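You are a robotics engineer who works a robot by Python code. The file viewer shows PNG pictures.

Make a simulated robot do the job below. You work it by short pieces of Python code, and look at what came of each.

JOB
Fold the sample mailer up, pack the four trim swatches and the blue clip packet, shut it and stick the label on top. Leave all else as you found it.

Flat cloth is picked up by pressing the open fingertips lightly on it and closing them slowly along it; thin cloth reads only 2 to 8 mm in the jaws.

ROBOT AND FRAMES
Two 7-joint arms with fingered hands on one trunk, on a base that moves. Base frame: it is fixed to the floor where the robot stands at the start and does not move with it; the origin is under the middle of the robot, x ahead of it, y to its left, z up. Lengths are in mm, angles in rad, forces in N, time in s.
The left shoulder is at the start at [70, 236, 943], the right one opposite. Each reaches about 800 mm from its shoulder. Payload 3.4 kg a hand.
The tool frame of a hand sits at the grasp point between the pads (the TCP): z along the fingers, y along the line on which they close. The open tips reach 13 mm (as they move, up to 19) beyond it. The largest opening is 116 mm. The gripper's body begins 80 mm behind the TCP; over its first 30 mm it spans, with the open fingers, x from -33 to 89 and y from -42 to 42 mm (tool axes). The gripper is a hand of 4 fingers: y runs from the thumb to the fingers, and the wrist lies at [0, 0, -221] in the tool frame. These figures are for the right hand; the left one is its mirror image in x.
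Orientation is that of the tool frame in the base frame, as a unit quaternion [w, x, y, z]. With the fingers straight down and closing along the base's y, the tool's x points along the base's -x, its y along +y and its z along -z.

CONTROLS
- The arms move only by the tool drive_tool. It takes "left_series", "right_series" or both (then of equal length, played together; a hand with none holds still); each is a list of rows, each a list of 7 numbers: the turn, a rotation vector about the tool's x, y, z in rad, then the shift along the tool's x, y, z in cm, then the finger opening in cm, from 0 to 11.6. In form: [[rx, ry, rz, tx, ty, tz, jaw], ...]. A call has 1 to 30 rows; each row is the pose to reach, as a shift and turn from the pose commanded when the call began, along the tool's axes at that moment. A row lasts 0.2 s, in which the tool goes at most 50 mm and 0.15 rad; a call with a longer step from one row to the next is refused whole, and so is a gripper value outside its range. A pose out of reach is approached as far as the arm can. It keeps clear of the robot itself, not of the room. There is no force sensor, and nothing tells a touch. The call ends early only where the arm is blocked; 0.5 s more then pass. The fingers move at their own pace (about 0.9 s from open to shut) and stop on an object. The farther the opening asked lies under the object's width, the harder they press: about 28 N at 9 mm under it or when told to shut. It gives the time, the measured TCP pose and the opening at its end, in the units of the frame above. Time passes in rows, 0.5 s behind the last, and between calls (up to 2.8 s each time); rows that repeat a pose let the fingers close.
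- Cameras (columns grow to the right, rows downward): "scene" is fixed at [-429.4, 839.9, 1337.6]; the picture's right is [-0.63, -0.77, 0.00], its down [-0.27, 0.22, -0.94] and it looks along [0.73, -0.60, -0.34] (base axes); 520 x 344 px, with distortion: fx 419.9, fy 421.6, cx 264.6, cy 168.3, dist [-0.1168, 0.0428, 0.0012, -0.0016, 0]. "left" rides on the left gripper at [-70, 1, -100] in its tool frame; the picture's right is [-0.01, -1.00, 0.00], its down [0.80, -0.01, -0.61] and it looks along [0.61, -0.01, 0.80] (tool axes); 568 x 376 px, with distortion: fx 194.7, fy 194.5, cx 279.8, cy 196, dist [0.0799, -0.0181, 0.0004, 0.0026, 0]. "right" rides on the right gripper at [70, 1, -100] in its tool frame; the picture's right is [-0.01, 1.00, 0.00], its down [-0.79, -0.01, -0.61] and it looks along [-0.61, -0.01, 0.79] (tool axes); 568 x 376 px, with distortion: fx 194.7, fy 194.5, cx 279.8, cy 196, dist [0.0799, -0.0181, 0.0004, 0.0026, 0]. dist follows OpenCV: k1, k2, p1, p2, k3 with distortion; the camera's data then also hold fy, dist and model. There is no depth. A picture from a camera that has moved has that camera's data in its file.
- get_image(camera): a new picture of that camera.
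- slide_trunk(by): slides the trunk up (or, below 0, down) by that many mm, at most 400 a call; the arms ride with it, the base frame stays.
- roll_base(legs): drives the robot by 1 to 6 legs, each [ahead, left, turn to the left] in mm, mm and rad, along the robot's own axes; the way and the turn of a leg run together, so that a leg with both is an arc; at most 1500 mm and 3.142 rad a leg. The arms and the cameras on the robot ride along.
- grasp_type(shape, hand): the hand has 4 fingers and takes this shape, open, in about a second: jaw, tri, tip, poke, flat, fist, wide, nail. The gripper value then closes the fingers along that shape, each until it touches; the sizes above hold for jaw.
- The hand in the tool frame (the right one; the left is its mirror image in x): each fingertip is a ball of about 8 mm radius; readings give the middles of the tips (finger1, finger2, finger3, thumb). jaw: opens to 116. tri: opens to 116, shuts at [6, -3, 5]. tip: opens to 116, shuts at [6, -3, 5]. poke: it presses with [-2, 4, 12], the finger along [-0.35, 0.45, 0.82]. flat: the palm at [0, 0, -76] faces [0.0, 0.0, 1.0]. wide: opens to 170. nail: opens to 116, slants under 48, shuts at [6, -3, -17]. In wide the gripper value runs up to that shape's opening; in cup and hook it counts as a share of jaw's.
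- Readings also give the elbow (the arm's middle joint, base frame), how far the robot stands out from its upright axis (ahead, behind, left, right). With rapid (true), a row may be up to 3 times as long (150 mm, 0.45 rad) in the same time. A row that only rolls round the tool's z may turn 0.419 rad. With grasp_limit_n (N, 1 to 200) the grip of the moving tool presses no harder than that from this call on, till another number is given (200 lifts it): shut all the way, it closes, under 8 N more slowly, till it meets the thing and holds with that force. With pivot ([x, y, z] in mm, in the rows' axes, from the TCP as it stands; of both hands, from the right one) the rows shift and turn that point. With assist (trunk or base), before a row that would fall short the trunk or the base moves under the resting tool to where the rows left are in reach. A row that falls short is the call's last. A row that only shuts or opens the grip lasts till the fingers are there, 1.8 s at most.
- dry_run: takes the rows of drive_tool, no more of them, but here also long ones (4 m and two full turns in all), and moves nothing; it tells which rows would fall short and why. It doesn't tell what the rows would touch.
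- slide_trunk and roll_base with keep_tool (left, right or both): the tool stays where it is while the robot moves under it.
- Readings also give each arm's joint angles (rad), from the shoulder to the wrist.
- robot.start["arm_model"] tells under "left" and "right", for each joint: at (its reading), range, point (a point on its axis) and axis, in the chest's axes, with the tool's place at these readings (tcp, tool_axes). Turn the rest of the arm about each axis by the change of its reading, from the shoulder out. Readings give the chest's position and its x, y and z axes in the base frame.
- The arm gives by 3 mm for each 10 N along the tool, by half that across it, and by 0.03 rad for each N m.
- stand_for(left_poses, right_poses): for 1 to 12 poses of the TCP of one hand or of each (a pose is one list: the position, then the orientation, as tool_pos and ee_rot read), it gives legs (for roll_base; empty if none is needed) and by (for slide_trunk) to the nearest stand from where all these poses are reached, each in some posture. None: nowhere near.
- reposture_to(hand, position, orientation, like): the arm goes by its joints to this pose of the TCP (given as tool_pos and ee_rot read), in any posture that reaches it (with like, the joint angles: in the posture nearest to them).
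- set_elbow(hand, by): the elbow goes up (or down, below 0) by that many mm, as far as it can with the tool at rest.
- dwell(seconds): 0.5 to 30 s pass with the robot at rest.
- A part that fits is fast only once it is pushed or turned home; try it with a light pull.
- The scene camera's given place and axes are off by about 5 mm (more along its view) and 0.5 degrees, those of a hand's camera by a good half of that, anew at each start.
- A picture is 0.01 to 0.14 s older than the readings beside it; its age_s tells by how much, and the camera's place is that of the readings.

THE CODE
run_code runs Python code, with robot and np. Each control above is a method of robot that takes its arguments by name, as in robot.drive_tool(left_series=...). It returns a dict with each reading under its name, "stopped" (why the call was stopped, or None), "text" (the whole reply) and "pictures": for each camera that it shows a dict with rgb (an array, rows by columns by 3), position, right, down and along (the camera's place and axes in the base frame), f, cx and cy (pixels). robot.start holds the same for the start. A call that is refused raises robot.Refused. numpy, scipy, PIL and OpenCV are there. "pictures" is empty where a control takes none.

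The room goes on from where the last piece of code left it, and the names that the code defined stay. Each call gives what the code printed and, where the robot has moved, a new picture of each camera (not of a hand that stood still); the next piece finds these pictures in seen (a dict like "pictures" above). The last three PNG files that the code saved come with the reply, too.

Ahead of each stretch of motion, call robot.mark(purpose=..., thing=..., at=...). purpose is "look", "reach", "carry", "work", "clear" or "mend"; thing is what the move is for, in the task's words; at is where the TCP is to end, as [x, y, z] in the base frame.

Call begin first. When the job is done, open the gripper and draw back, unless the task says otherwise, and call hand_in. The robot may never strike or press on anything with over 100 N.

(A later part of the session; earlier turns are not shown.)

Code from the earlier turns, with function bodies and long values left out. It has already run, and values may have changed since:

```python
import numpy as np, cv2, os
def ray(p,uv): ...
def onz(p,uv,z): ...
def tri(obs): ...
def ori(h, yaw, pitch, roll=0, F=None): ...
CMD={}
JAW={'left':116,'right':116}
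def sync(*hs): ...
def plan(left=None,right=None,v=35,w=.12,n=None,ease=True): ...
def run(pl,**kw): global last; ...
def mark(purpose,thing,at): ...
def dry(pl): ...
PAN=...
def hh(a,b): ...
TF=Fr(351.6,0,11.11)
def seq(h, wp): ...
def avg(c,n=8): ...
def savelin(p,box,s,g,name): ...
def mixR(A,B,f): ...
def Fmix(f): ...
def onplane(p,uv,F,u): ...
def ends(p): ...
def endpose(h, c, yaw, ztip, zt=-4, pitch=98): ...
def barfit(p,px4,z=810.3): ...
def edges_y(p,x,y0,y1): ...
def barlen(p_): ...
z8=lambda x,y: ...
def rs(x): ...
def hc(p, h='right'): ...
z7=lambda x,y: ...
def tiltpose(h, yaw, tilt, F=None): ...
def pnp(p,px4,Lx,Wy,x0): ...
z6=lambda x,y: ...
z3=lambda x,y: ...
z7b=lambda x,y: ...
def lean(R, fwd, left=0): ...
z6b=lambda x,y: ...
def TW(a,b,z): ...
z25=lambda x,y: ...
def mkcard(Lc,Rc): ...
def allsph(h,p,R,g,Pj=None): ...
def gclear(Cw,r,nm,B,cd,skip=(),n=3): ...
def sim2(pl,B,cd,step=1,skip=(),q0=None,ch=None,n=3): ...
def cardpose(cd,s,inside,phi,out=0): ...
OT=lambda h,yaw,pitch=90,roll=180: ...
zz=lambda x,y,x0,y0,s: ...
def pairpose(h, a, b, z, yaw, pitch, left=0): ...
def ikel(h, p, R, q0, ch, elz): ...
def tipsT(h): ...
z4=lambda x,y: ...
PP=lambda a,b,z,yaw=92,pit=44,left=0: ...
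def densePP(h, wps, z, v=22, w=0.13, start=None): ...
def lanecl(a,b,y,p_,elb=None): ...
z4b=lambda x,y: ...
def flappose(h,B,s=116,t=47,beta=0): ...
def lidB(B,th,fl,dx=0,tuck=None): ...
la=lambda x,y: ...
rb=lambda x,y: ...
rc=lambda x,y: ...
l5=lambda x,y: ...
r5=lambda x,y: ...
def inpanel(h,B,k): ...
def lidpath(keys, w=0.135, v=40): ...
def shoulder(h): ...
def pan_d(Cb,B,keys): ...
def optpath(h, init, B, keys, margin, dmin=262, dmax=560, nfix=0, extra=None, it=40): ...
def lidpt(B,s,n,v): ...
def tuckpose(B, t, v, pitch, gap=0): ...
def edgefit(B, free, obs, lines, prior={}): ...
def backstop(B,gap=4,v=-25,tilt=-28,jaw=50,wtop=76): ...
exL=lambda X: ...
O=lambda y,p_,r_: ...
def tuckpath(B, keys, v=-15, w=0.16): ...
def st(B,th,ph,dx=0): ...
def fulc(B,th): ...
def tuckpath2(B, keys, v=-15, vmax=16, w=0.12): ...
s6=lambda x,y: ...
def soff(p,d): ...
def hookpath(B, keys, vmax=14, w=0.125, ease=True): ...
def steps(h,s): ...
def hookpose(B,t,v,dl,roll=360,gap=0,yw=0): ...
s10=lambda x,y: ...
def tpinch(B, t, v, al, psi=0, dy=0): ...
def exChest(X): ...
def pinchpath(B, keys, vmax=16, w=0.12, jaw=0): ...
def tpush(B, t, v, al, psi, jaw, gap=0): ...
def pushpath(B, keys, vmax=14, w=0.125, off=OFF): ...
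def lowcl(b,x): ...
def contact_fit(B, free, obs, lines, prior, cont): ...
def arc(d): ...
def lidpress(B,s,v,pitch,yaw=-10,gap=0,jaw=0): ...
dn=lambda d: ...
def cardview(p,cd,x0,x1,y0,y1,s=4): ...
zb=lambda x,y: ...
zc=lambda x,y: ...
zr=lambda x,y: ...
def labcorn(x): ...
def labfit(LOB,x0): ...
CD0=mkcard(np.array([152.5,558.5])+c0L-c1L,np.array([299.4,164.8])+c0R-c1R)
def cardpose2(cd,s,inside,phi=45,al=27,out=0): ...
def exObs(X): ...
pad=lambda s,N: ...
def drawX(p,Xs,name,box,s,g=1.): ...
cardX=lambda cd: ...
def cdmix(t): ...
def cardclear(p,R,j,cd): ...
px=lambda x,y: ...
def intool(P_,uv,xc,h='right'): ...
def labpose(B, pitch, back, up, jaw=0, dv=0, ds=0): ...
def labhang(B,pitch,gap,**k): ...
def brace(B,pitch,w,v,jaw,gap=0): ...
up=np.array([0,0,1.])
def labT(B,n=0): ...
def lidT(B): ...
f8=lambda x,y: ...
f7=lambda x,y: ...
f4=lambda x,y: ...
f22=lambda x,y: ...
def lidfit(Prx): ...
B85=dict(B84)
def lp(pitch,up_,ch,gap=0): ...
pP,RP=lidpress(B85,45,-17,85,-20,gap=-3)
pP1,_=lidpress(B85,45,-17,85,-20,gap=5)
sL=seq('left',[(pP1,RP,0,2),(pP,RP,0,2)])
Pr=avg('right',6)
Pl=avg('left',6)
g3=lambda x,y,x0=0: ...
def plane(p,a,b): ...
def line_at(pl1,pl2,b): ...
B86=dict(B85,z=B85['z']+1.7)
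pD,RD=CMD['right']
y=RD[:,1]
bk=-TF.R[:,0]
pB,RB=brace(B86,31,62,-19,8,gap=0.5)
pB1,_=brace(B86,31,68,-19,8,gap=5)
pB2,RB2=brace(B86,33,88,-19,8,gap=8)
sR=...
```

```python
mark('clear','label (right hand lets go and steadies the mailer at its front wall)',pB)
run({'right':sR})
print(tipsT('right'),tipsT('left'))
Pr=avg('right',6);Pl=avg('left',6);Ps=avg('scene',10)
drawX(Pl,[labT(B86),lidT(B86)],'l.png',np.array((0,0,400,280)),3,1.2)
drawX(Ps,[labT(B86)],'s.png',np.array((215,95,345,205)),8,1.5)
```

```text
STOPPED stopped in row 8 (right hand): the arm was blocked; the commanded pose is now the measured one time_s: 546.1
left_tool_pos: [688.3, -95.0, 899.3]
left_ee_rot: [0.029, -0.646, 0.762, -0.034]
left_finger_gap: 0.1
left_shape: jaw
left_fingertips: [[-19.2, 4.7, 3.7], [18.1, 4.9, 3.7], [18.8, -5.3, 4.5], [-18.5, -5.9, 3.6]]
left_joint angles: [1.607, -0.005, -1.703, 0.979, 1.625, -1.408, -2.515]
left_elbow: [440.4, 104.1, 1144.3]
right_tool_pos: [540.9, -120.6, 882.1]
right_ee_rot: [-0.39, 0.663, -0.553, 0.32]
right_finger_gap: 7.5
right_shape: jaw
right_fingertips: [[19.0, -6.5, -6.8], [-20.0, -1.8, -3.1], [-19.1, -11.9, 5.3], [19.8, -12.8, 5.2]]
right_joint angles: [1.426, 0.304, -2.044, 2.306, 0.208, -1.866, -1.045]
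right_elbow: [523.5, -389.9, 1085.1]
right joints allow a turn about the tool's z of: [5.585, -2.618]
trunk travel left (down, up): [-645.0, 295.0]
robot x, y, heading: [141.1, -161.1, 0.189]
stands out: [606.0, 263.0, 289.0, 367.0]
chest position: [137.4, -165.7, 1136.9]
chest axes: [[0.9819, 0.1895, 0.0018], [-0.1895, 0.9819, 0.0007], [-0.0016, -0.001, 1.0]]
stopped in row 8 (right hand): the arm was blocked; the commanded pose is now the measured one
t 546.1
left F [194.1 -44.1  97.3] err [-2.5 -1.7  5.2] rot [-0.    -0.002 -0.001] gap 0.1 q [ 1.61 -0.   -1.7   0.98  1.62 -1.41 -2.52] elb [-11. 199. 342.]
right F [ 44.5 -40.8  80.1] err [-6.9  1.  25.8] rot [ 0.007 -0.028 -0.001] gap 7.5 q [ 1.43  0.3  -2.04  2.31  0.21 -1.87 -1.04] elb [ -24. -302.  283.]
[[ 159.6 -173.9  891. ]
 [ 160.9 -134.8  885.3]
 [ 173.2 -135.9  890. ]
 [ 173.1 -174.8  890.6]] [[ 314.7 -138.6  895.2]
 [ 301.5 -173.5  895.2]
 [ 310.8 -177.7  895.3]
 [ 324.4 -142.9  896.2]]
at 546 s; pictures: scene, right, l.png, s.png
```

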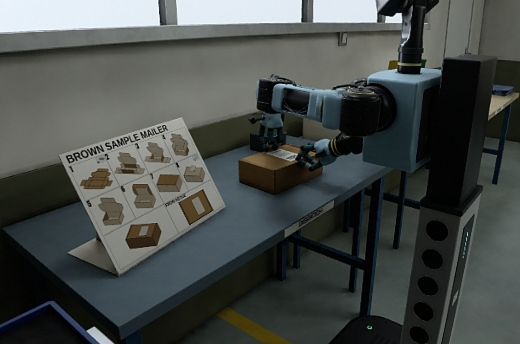

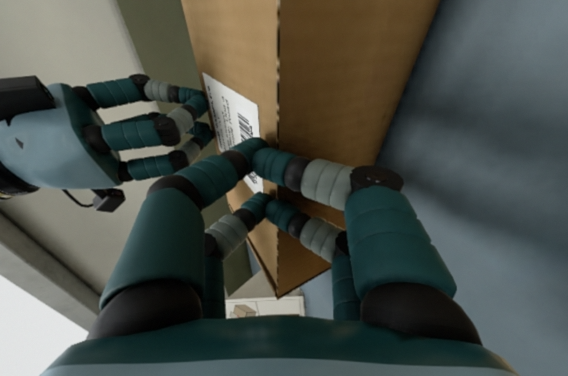

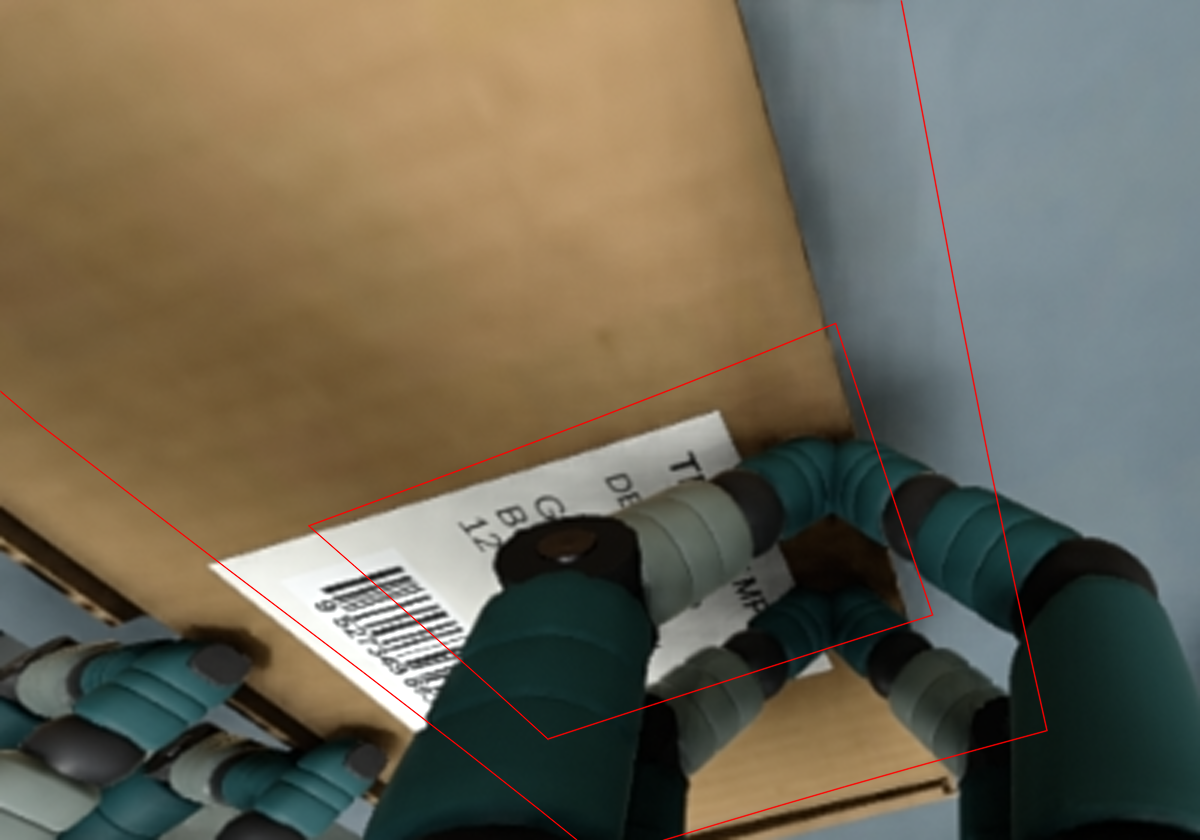

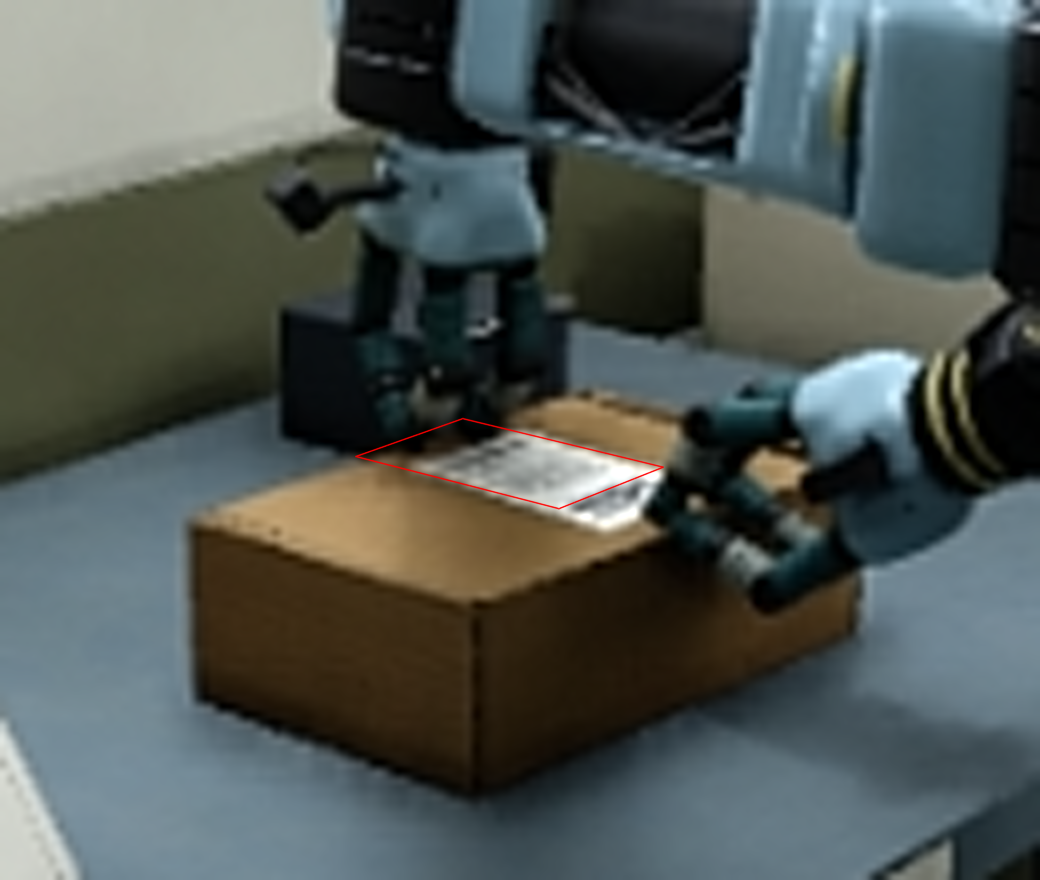

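```python
cl=CMD['left']
savelin(Pl,(0,0,568,376),2.2,1.3,'l.png');savelin(Pr,(150,0,450,330),3.5,1.3,'r.png');savelin(Ps,(228,135,332,200),11,1.8,'s.png')
```

```text
at 546 s; pictures: l.png, r.png, s.png
```

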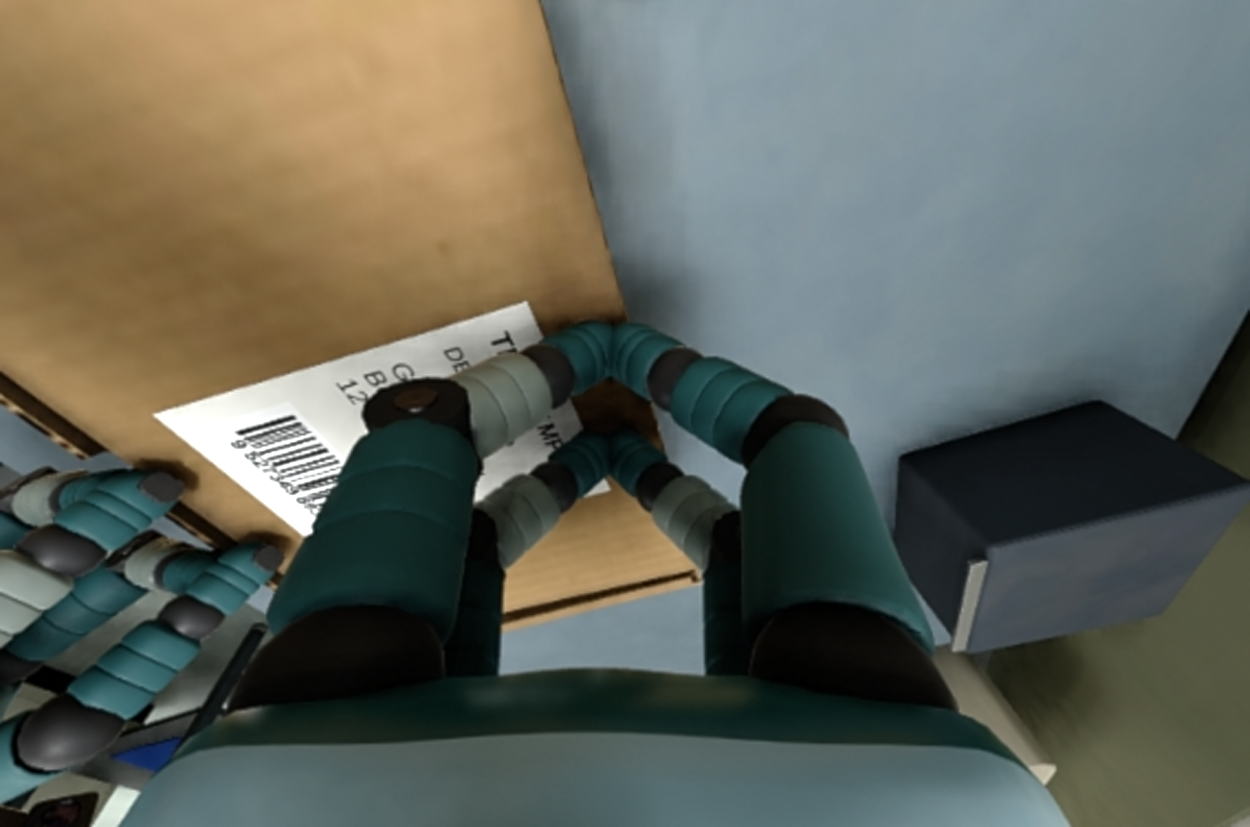

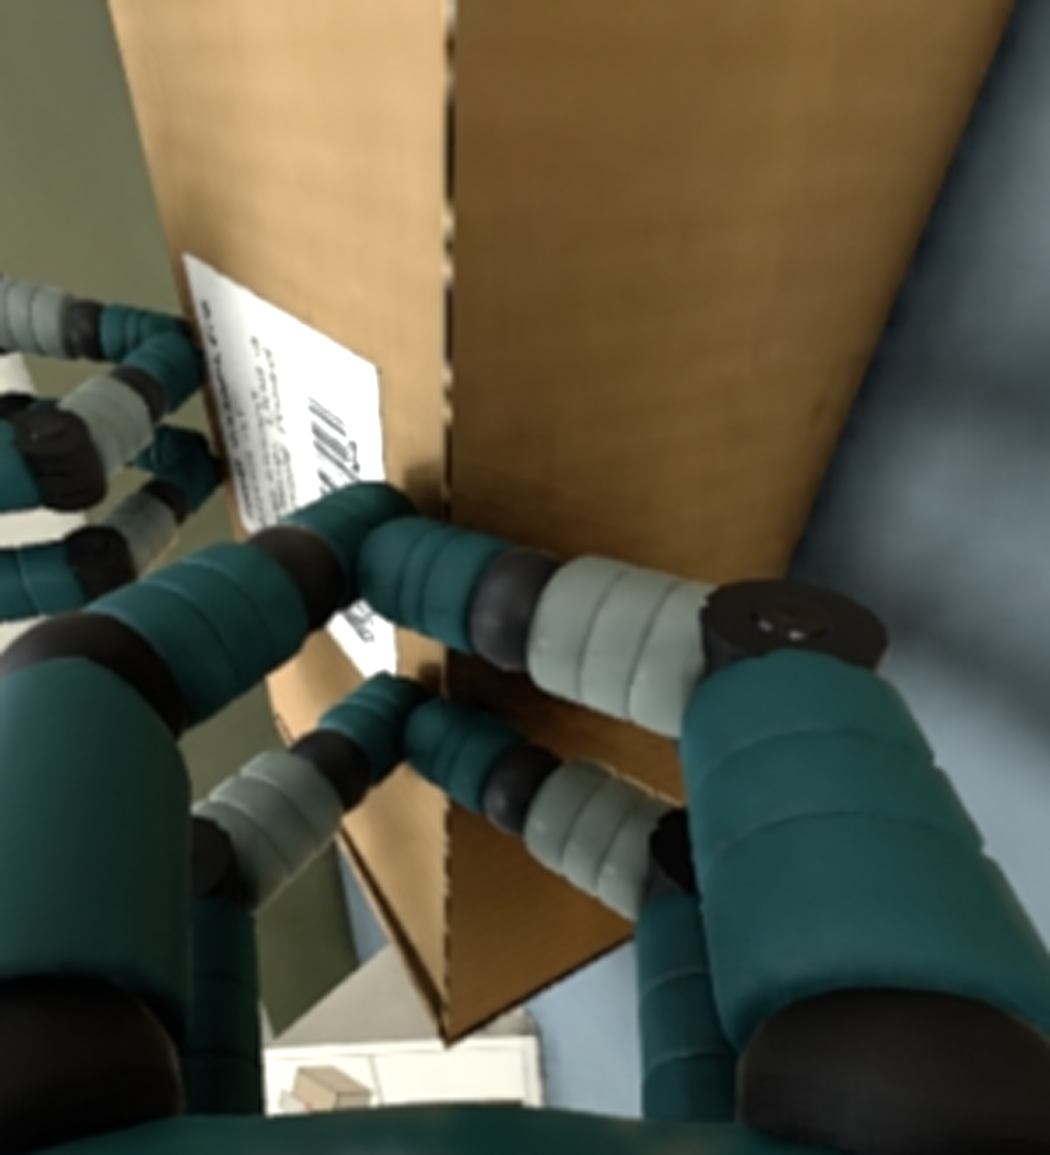

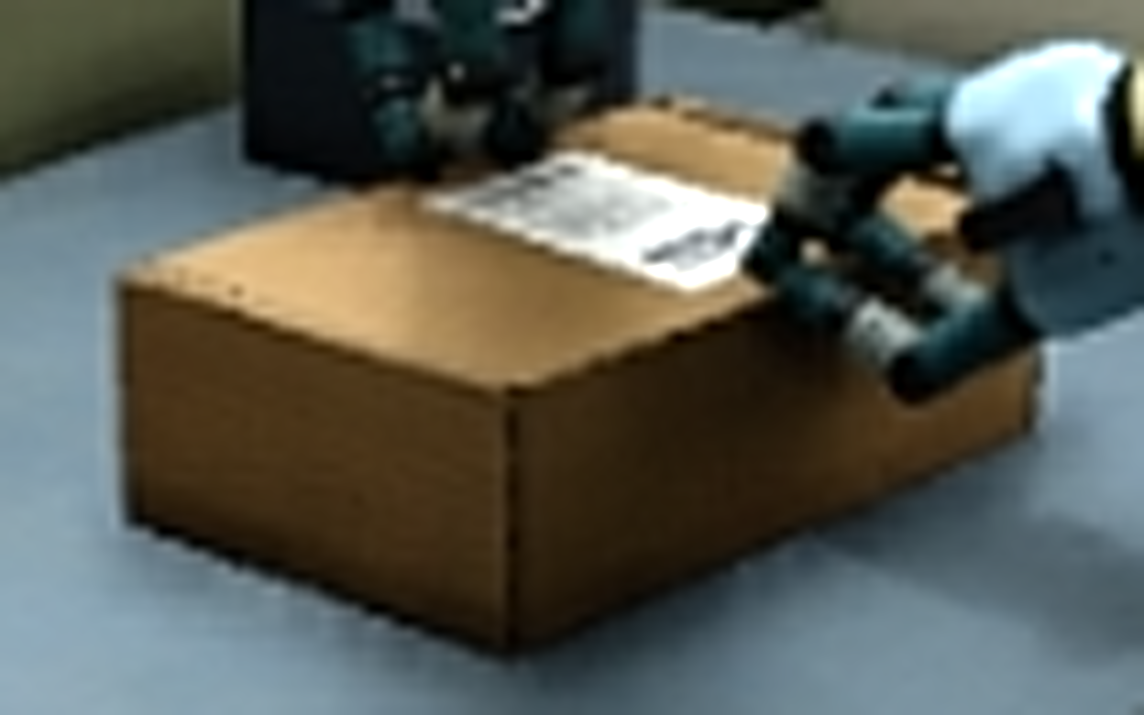

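```python
zl=886.5
P2=lambda x,y,z=zl:TF.l(np.ravel(onz(Pl,f22(x,y),z)))[:2]
FL,NL,FR=P2(527,302,887.5),P2(153,414,885),P2(609,490,887.5)
bk_=np.array([P2(540,0,887),P2(625,315,887),P2(699,580,887)]);fr_=np.array([P2(0,371,884),P2(88,440,884),P2(255,556,884)]);rt_=np.array([P2(503,613),P2(690,570)]);ro_=np.array([P2(503,632),P2(697,583)])
print(FL.round(1),NL.round(1),FR.round(1),np.linalg.norm(FL-NL),np.linalg.norm(FL-FR));print(bk_.round(1),fr_.round(1),rt_.round(1),ro_.round(1))
d=bk_[0]-bk_[2];yawB=np.degrees(np.arctan2(-d[0],d[1]));yawL=np.degrees(np.arctan2(*(FL-NL)[::-1]));print('yaw box',yawB,'label',yawL)
e=np.array([np.cos(np.radians(yawB)),np.sin(np.radians(yawB))]);f=np.array([-e[1],e[0]])
print('far margin',((bk_@e).mean()-FL@e).round(1),((bk_@e).mean()-FR@e).round(1),'near margin',(NL@e-(fr_@e).mean()).round(1),'right margin to lid edge',(FR@f-(rt_@f).mean()).round(1),'to outer',(FR@f-(ro_@f).mean()).round(1))
cL=(NL+FR)/2;print('label centre',cL.round(1))
```

```text
[ 304.8 -125.4] [ 190.9 -118.4] [ 300.1 -201.4] 114.18499701894055 76.11805065423108
[[ 333.   -76.6]
 [ 328.3 -138.9]
 [ 317.8 -274.7]] [[ 169.8  -95.3]
 [ 166.6 -118.9]
 [ 163.5 -179.4]] [[ 225.5 -257.2]
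 [ 315.8 -266. ]] [[ 217.5 -271.9]
 [ 316.3 -277.5]]
yaw box -4.366763823737075 label -3.529904548454301
far margin 24.4 23.3 near margin 23.2 right margin to lid edge 62.3 to outer 75.6
label centre [ 245.5 -159.9]
at 546 s; pictures: none, as the robot has not moved
```

```python
sync('right');JAW['right']=8
B87=dict(B86,x=247.0-118+0.0,y=-141.0+114,rz=-4.4)
dd=TF.l(lidpt(B87,82,0,-19))[:2]-cL;B87['x']-=dd[0];B87['y']-=dd[1];print(TF.l(lidpt(B87,82,0,-19)))
RT=ori('left',-22,86,270,TF);eL=np.array([np.cos(np.radians(-3.7)),np.sin(np.radians(-3.7))])
def tap(s,z): c=cL+eL*(82-s)+[0,1.8];return TW(c[0],c[1],z)-RT@np.array([0,0,4.2])
pl0,Rl0=CMD['left'];sL=[(pl0,Rl0,0)]*2+[(pl0+14*up,Rl0,0)]
S_=[60,83,106,128];Z_=[890.3,889.8,889.2,888.6]
sL+=[((pl0+tap(60,890.3))/2+16*up,RT,0)]
for s,z in zip(S_,Z_):
    sL+=[(tap(s,z+14),RT,0),(tap(s,z),RT,0),(tap(s,z),RT,0)]
    if s!=S_[-1]: sL+=[(tap(s,z+14),RT,0)]
pr0,Rr0=CMD['right'];pRe=TW(175,-350,985);RRe=ori('right',5,28,90,TF)
sR=[(pr0+9*up+2*bk,Rr0,8),(pr0+22*up+4*bk,Rr0,8)]
c_=CMD['right'];CMD['right']=sR[-1][:2];sR+=plan(right=[(pr0*.7+pRe*.3+35*up+6*bk,mixR(Rr0,RRe,.3),40,32),(pRe,RRe,70,32)])['right'];CMD['right']=c_
print(len(sL),len(sR),steps('left',sL),steps('right',sR))
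pl={'left':sL,'right':pad(sR,len(sL))}
print([hh(a,b)[0] for a,b in zip(pl['left'],pl['right'])])
sim2({'right':sR},B87,CD0,1,('label',),n=2);sim2({'left':sL},B87,CD0,3,('label','lid'),n=2)
dry(pl)
```

```text
[ 245.47152692 -159.89819928   83.88959291]
19 10 (0.031, 24) (0.015, 32)
[84, 83, 73, 50, 33, 52, 75, 101, 121, 135, 135, 135, 130, 131, 131, 130, 129, 129, 129]
r 0 [ 161. -155.   89.] [ 1.37  0.35 -1.98  2.32  0.16 -1.88 -1.13] 0 0.0 d 283.0 elb [  83. -426.  272.] [(-6.5, 'front', 'tipc+'), (-1.9, 'tuck', 'tipc+')]
r 1 [ 159. -155.  102.] [ 1.34  0.37 -1.92  2.35  0.16 -1.91 -1.18] 0 0.0 d 276.0 elb [  81. -430.  267.] [(0.2, 'front', 'tipc+'), (2.3, 'tuck', 'tipc+')]
r 2 [ 159. -166.  113.] [ 1.33  0.44 -1.88  2.41  0.14 -1.91 -1.24] 0 0.0 d 262.0 elb [  75. -448.  265.] [(3.1, 'front', 'tipc+'), (7.2, 'tuck', 'tipc+')]
r 3 [ 159. -191.  133.] [ 1.33  0.57 -1.83  2.49  0.13 -1.88 -1.31] 6 0.02 d 240.0 elb [  61. -481.  270.] [(17.4, 'front', 'tipc+'), (17.7, 'lid', 'tipc+')]
r 4 [ 160. -217.  147.] [ 1.28  0.74 -1.75  2.49  0.1  -1.82 -1.42] 39 0.11 d 240.0 elb [  36. -520.  268.] [(19.9, 'front', 'tipc+'), (20.9, 'lid', 'tipc+')]
r 5 [ 162. -244.  159.] [ 1.21  0.94 -1.65  2.49  0.08 -1.72 -1.52] 77 0.21 d 240.0 elb [  -4. -561.  268.] [(27.3, 'topR', 'tipc+'), (27.6, 'sideR', 'tipc+')]
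r 6 [ 165. -273.  169.] [ 1.14  1.19 -1.54  2.49  0.1  -1.57 -1.6 ] 122 0.31 d 240.0 elb [ -58. -600.  283.] [(37.1, 'topR', 'tipb+'), (38.3, 'inR', 'tipb+')]
r 7 [ 169. -302.  177.] [ 1.09  1.49 -1.43  2.49  0.15 -1.34 -1.64] 173 0.4 d 240.0 elb [-131. -627.  316.] [(47.5, 'topR', 'tipb+'), (48.1, 'sideR', 'tipb+')]
r 8 [ 173. -334.  182.] [ 1.05  1.82 -1.35  2.49  0.2  -1.06 -1.64] 213 0.46 d 240.0 elb [-208. -628.  361.] [(68.1, 'topR', 'tipb+'), (68.2, 'sideR', 'tipb+')]
r 9 [ 175. -350.  183.] [ 1.    1.92 -1.29  2.49  0.22 -0.94 -1.63] 209 0.44 d 240.0 elb [-228. -623.  379.] [(80.2, 'sideR', 'tipb+'), (80.3, 'topR', 'tipb+')]
l 0 [ 315. -156.   92.] [ 1.54 -0.01 -1.61  0.94  1.52 -1.45 -2.53] 0 0.0 d 540.0 elb [ 99.  82. 326.] [(-2.8, 'back', 'tipc-'), (76.5, 'base', 'tipc+')]
l 3 [ 291. -158.  108.] [ 1.56  0.04 -1.58  1.09  1.53 -1.5  -2.47] 0 0.0 d 524.0 elb [101.  97. 333.] [(22.5, 'back', 'tipc-'), (78.2, 'dustR', 'tipb-')]
l 6 [ 267. -159.   92.] [ 1.55  0.09 -1.62  1.23  1.52 -1.47 -2.38] 0 0.0 d 505.0 elb [101. 111. 328.] [(33.2, 'back', 'disc-'), (57.8, 'tuck', 'knub+')]
l 9 [ 244. -158.   92.] [ 1.57  0.14 -1.64  1.36  1.53 -1.46 -2.29] 0 0.0 d 485.0 elb [101. 124. 332.] [(41.8, 'tuck', 'knub+'), (45.3, 'front', 'knub+')]
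l 12 [ 221. -156.  105.] [ 1.61  0.18 -1.64  1.48  1.56 -1.47 -2.21] 0 0.0 d 465.0 elb [101. 135. 343.] [(33.6, 'tuck', 'disb+'), (37.5, 'front', 'disb+')]
l 15 [ 221. -156.  105.] [ 1.61  0.18 -1.64  1.48  1.56 -1.47 -2.21] 0 0.0 d 465.0 elb [101. 135. 343.] [(33.6, 'tuck', 'disb+'), (37.5, 'front', 'disb+')]
l 18 [ 199. -155.   91.] [ 1.59  0.2  -1.67  1.58  1.53 -1.44 -2.14] 0 0.0 d 446.0 elb [100. 142. 338.] [(7.4, 'tuck', 'disb+'), (11.5, 'front', 'disb+')]
rows 19 right hand would fall short: row 5, 6, 7, 8, 9, 10, 11, 12, 13, 14, 15, 16, 17, 18, 19 (row 5: joint 4 at its end (1 is at the shoulder); short by 23.0 mm and 0.017 rad; the last pose is in reach with the trunk moved by 150.0 mm; with assist the robot looks for a place from which the rows are in reach)
at 546 s; pictures: scene
```

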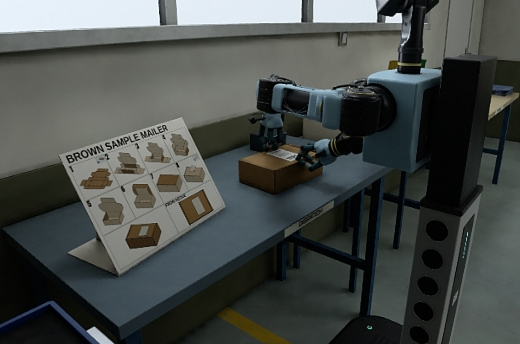

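```python
pRe=TW(295,-410,985);RRe=ori('right',5,25,90,TF)
sR=[(pr0+9*up+1*bk,Rr0,8),(pr0+24*up+1*bk,Rr0,8)]
c_=CMD['right'];CMD['right']=sR[-1][:2];sR+=plan(right=[(TW(190,-215,940),mixR(Rr0,RRe,.25),30,30),(TW(245,-310,972),mixR(Rr0,RRe,.6),60,35),(pRe,RRe,70,35)])['right'];CMD['right']=c_
sL2=[sL[0]]+sL
pl={'left':sL2,'right':pad(sR,len(sL2))}
print([hh(a,b)[0] for a,b in zip(pl['left'],pl['right'])],steps('right',sR))
sim2({'right':sR},B87,CD0,1,('label',),n=2)
dry(pl)
```

```text
[83, 79, 68, 57, 30, 37, 54, 78, 106, 136, 167, 183, 183, 185, 186, 186, 185, 186, 187, 187] (0.015, 36)
r 0 [ 162. -155.   89.] [ 1.37  0.35 -1.98  2.32  0.16 -1.88 -1.13] 0 0.0 d 284.0 elb [  83. -426.  272.] [(-7.5, 'front', 'tipc+'), (-2.9, 'tuck', 'tipc+')]
r 1 [ 162. -155.  104.] [ 1.35  0.37 -1.91  2.35  0.17 -1.9  -1.18] 0 0.0 d 277.0 elb [  81. -431.  269.] [(1.5, 'front', 'tipc+'), (1.6, 'lid', 'tipc+')]
r 2 [ 166. -166.  112.] [ 1.32  0.45 -1.87  2.39  0.13 -1.88 -1.25] 0 0.0 d 268.0 elb [  73. -450.  264.] [(-0.7, 'front', 'tipc+'), (-0.2, 'lid', 'tipc+')]
r 3 [ 177. -190.  126.] [ 1.28  0.59 -1.8   2.45  0.09 -1.82 -1.36] 0 0.0 d 251.0 elb [  56. -486.  261.] [(11.0, 'lid', 'tipc+'), (12.5, 'tuck', 'disc+')]
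r 4 [ 190. -215.  138.] [ 1.23  0.74 -1.7   2.49  0.06 -1.73 -1.47] 3 0.01 d 240.0 elb [  31. -521.  258.] [(10.2, 'lid', 'tipc+'), (13.5, 'tuck', 'disb+')]
r 5 [ 205. -242.  149.] [ 1.17  0.9  -1.59  2.49  0.07 -1.61 -1.56] 16 0.04 d 240.0 elb [   2. -553.  261.] [(20.5, 'topR', 'tipc+'), (21.7, 'lid', 'tipb+')]
r 6 [ 223. -272.  160.] [ 1.14  1.05 -1.5   2.49  0.12 -1.46 -1.63] 19 0.05 d 240.0 elb [ -28. -579.  271.] [(32.1, 'lid', 'tipb+'), (32.2, 'topR', 'tipb+')]
r 7 [ 240. -302.  168.] [ 1.12  1.18 -1.42  2.49  0.17 -1.3  -1.68] 12 0.03 d 240.0 elb [ -57. -599.  283.] [(40.9, 'topR', 'tipb+'), (41.9, 'sideR', 'tipb+')]
r 8 [ 257. -332.  174.] [ 1.09  1.3  -1.36  2.48  0.22 -1.14 -1.73] 0 0.0 d 242.0 elb [ -83. -612.  295.] [(55.9, 'topR', 'tipb+'), (56.0, 'sideR', 'tipb+')]
r 9 [ 272. -363.  179.] [ 1.07  1.39 -1.3   2.43  0.26 -0.99 -1.78] 0 0.0 d 256.0 elb [-106. -621.  307.] [(80.6, 'sideR', 'tipb+'), (80.9, 'topR', 'tipb+')]
r 10 [ 288. -394.  182.] [ 1.04  1.47 -1.26  2.36  0.31 -0.83 -1.83] 0 0.0 d 275.0 elb [-124. -626.  316.] [(107.7, 'sideR', 'tipb+'), (108.2, 'topR', 'tipb+')]
r 11 [ 295. -410.  183.] [ 1.02  1.5  -1.23  2.32  0.34 -0.76 -1.86] 0 0.0 d 285.0 elb [-131. -627.  320.] [(121.6, 'sideR', 'tipb+'), (122.2, 'topR', 'tipb+')]
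rows 20 right hand would fall short: row 7, 8 (row 7: joint 4 at its end (1 is at the shoulder); short by 35.0 mm and 0.017 rad; another posture of the arm reaches the last pose; with assist the robot looks for a place from which the rows are in reach)
at 546 s; pictures: scene
```

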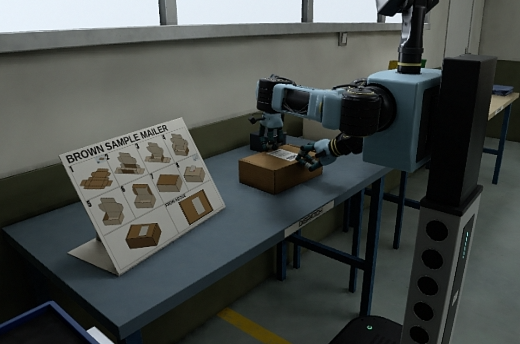

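```python
OR=lambda yaw,pitch:ori('right',yaw,pitch,90,TF)
pRe=TW(300,-410,975);RRe=OR(5,42)
sR=[(pr0+11*up,Rr0,8),(pr0+28*up,OR(0,33),8)]
c_=CMD['right'];CMD['right']=sR[-1][:2];sR+=plan(right=[(TW(200,-205,938),OR(0,41),24,28),(TW(262,-300,962),OR(2,44),60,36),(pRe,RRe,70,36)])['right'];CMD['right']=c_
sL2=[sL[0]]*3+sL
pl={'left':sL2,'right':pad(sR,len(sL2))}
print([hh(a,b)[0] for a,b in zip(pl['left'],pl['right'])],steps('right',sR))
sim2({'right':sR},B87,CD0,1,('label',),n=2)
dry(pl)
```

```text
[81, 77, 65, 50, 30, 36, 48, 65, 99, 132, 166, 183, 182, 182, 183, 179, 179, 179, 179, 175, 175, 175] (0.064, 37)
r 0 [ 163. -155.   91.] [ 1.38  0.35 -1.97  2.32  0.17 -1.88 -1.13] 0 0.0 d 283.0 elb [  84. -426.  274.] [(-8.0, 'front', 'tipc+'), (-3.9, 'tuck', 'tipc+')]
r 1 [ 163. -155.  108.] [ 1.44  0.38 -1.91  2.36  0.32 -1.85 -1.16] 0 0.0 d 274.0 elb [  86. -432.  292.] [(4.9, 'lid', 'tipc+'), (5.6, 'tuck', 'tipc+')]
r 2 [ 169. -163.  114.] [ 1.51  0.42 -1.91  2.38  0.39 -1.79 -1.15] 0 0.0 d 269.0 elb [  85. -444.  311.] [(3.8, 'lid', 'tipc+'), (4.7, 'tuck', 'tipc+')]
r 3 [ 184. -183.  126.] [ 1.58  0.54 -1.87  2.4   0.5  -1.68 -1.22] 0 0.0 d 263.0 elb [  74. -473.  330.] [(15.5, 'lid', 'tipb+'), (18.0, 'tuck', 'tipb+')]
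r 4 [ 201. -206.  136.] [ 1.6   0.67 -1.81  2.4   0.59 -1.59 -1.33] 0 0.0 d 263.0 elb [  56. -505.  336.] [(12.4, 'lid', 'tipb+'), (17.2, 'tuck', 'tipb+')]
r 5 [ 220. -232.  145.] [ 1.57  0.81 -1.74  2.4   0.61 -1.5  -1.48] 0 0.0 d 264.0 elb [  33. -536.  332.] [(21.4, 'lid', 'tipb+'), (22.2, 'topR', 'tipc+')]
r 6 [ 240. -262.  153.] [ 1.53  0.94 -1.66  2.37  0.65 -1.41 -1.63] 0 0.0 d 271.0 elb [   8. -561.  326.] [(29.4, 'lid', 'tipb+'), (30.1, 'topR', 'tipc+')]
r 7 [ 259. -293.  159.] [ 1.49  1.05 -1.58  2.33  0.71 -1.32 -1.78] 0 0.0 d 281.0 elb [ -16. -580.  323.] [(35.2, 'topR', 'tipb+'), (36.4, 'sideR', 'tipb+')]
r 8 [ 273. -325.  164.] [ 1.45  1.16 -1.52  2.3   0.75 -1.22 -1.91] 0 0.0 d 289.0 elb [ -41. -596.  321.] [(48.3, 'topR', 'tipb+'), (48.5, 'sideR', 'tipb+')]
r 9 [ 286. -358.  168.] [ 1.41  1.26 -1.46  2.26  0.79 -1.12 -2.03] 0 0.0 d 299.0 elb [ -65. -608.  322.] [(74.4, 'sideR', 'tipb+'), (74.7, 'topR', 'tipb+')]
r 10 [ 296. -392.  172.] [ 1.38  1.34 -1.42  2.21  0.86 -1.01 -2.17] 0 0.0 d 312.0 elb [ -87. -617.  323.] [(104.9, 'sideR', 'tipb+'), (105.5, 'topR', 'tipb+')]
r 11 [ 300. -410.  173.] [ 1.35  1.38 -1.39  2.18  0.9  -0.96 -2.24] 0 0.0 d 319.0 elb [ -98. -620.  324.] [(121.1, 'sideR', 'tipb+'), (121.8, 'topR', 'tipb+')]
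rows 22 every row is in reach
at 546 s; pictures: scene
```

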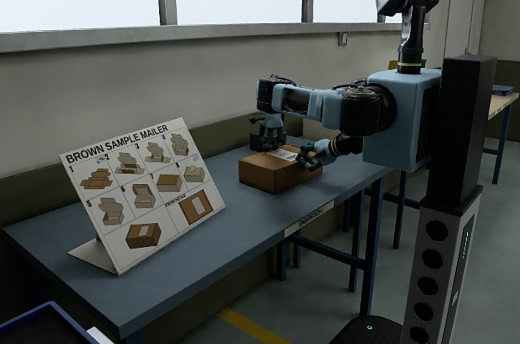

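```python
sR=[(pr0+12*up,Rr0,8),(pr0+32*up,OR(0,33),8)]
c_=CMD['right'];CMD['right']=sR[-1][:2];sR+=plan(right=[(TW(200,-205,944),OR(0,41),16,28),(TW(262,-300,966),OR(2,44),60,36),(pRe,RRe,70,36)])['right'];CMD['right']=c_
t1=tap(60,890.3+16)
sL=[(pl0,Rl0,0)]*3+[(pl0+6*up,Rl0,0),(pl0+14*up,Rl0,0),(pl0+18*up,Rl0,0)]
n=len(sR)-len(sL);sL+=[((pl0+18*up)*(1-t)+t1*t+5*up*np.sin(np.pi*t),mixR(Rl0,RT,t),0) for t in (1-np.cos(np.pi*np.arange(1,n+1)/n))/2]
pl={'left':sL,'right':sR}
print([hh(a,b)[0] for a,b in zip(pl['left'],pl['right'])])
if dry(pl):
    mark('mend','right hand off the lid edge and clear; left hand over the label',t1)
    run(pl)
    print(tipsT('left'))
    Pr=avg('right',4);Pl=avg('left',6);Ps=avg('scene',10)
    drawX(Pl,[labT(B87)],'l.png',np.array((0,0,568,376)),2.2,1.2)
    savelin(Ps,(228,125,332,200),10,1.8,'s.png')
```

```text
[81, 77, 68, 52, 30, 36, 57, 73, 98, 131, 166, 184]
rows 12 every row is in reach
t 549.8
left F [151.7 -47.9 111. ] err [ 2.5 -2.5  2.5] rot [-0.002 -0.001  0.002] gap 0.1 q [ 1.64  0.1  -1.69  1.27  1.62 -1.43 -2.35] elb [-12. 225. 356.]
right F [ 186.2 -297.   164.4] err [ 4.2 -1.  -8.6] rot [-0.005  0.012 -0.003] gap 70.3 q [ 1.68  1.38 -1.76  2.18  0.87 -0.92 -2.17] elb [-208. -505.  341.]
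[[ 272.7 -142.4  908.9]
 [ 258.6 -177.   909. ]
 [ 267.8 -181.4  908.9]
 [ 282.3 -147.   909.8]]
at 550 s; pictures: scene, right, left, l.png, s.png
```

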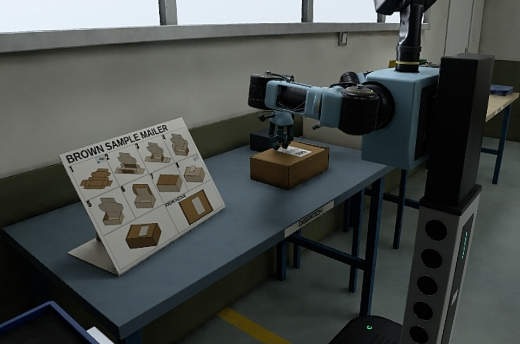

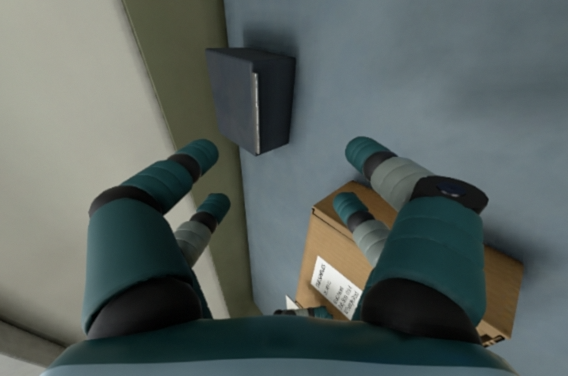

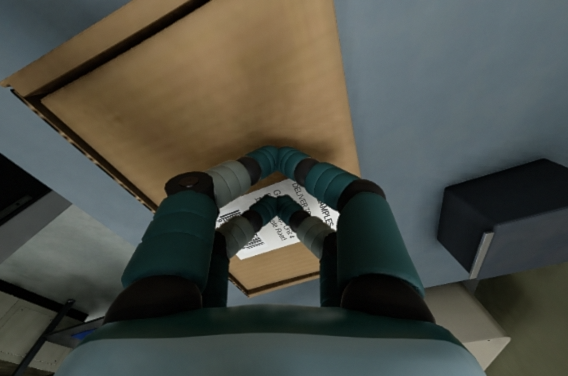

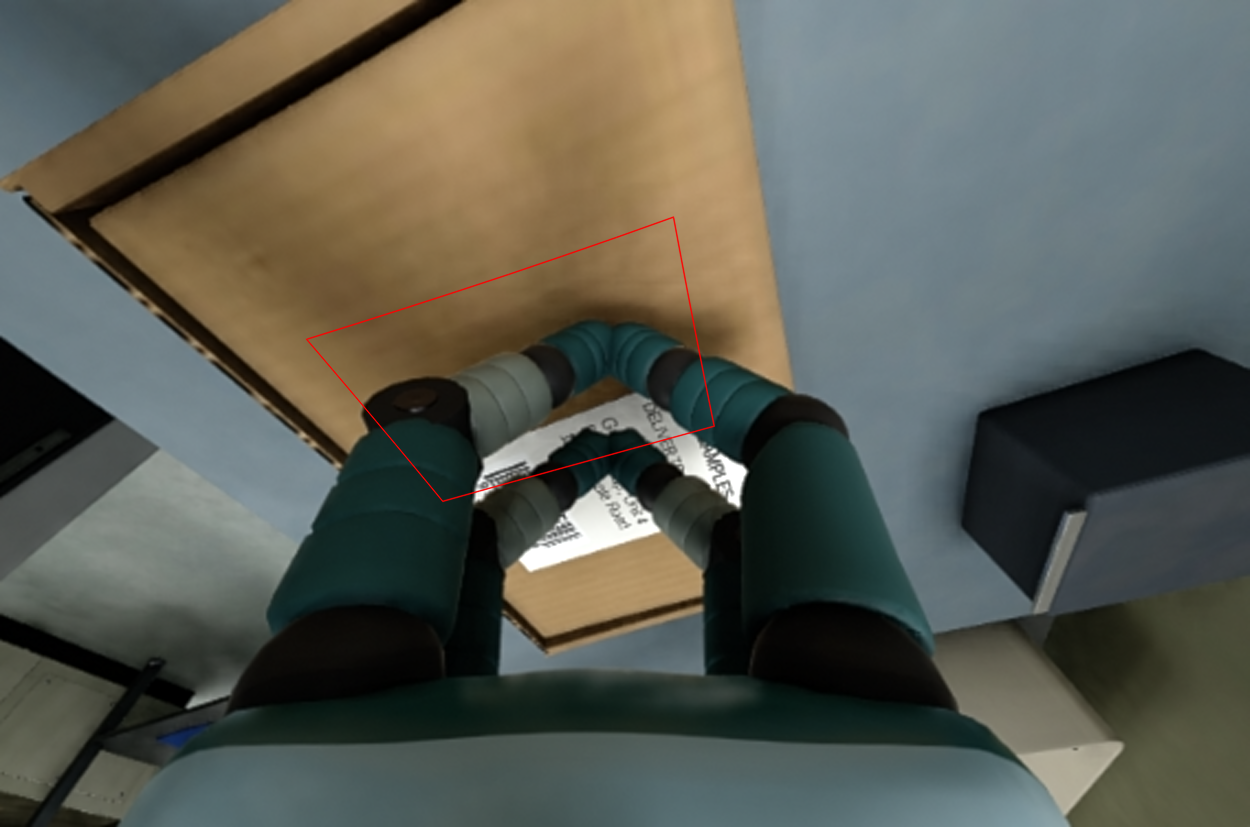

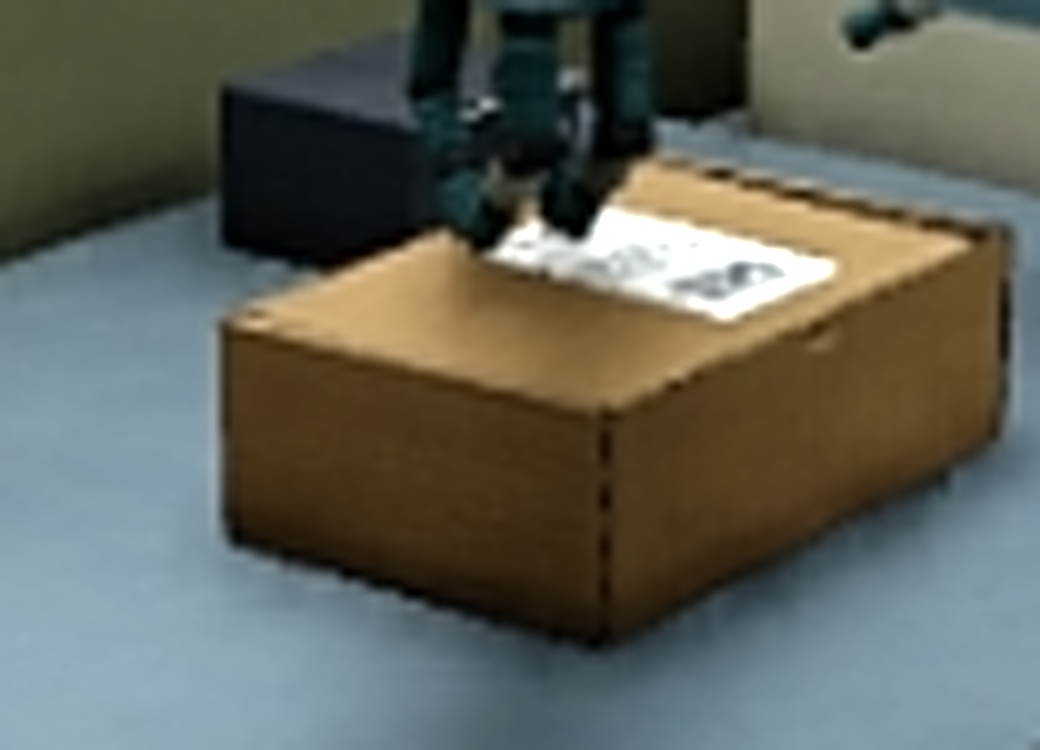

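```python
Pr=avg('right',8);Pl=avg('left',8);Ps=avg('scene',24)
savelin(Pl,(0,20,180,220),6,1.6,'l.png');savelin(Pr,(280,160,550,370),4.5,1.5,'r.png');savelin(Pl,(200,170,350,310),7,1.3,'l2.png')
print(PAN['tuck'],PAN['dustL'])
```

```text
('lid', (324, 0), (0, -1), [(324, -115), (324, 115), (388, 115), (399, 110), (403, 100), (403, -100), (399, -110), (388, -115)]) ('lid', (0, 119), (1, 0), [(167, 119), (170, 130), (185, 155), (205, 176), (236, 194), (293, 194), (321, 121), (324, 119)])
at 550 s; pictures: l.png, r.png, l2.png
```

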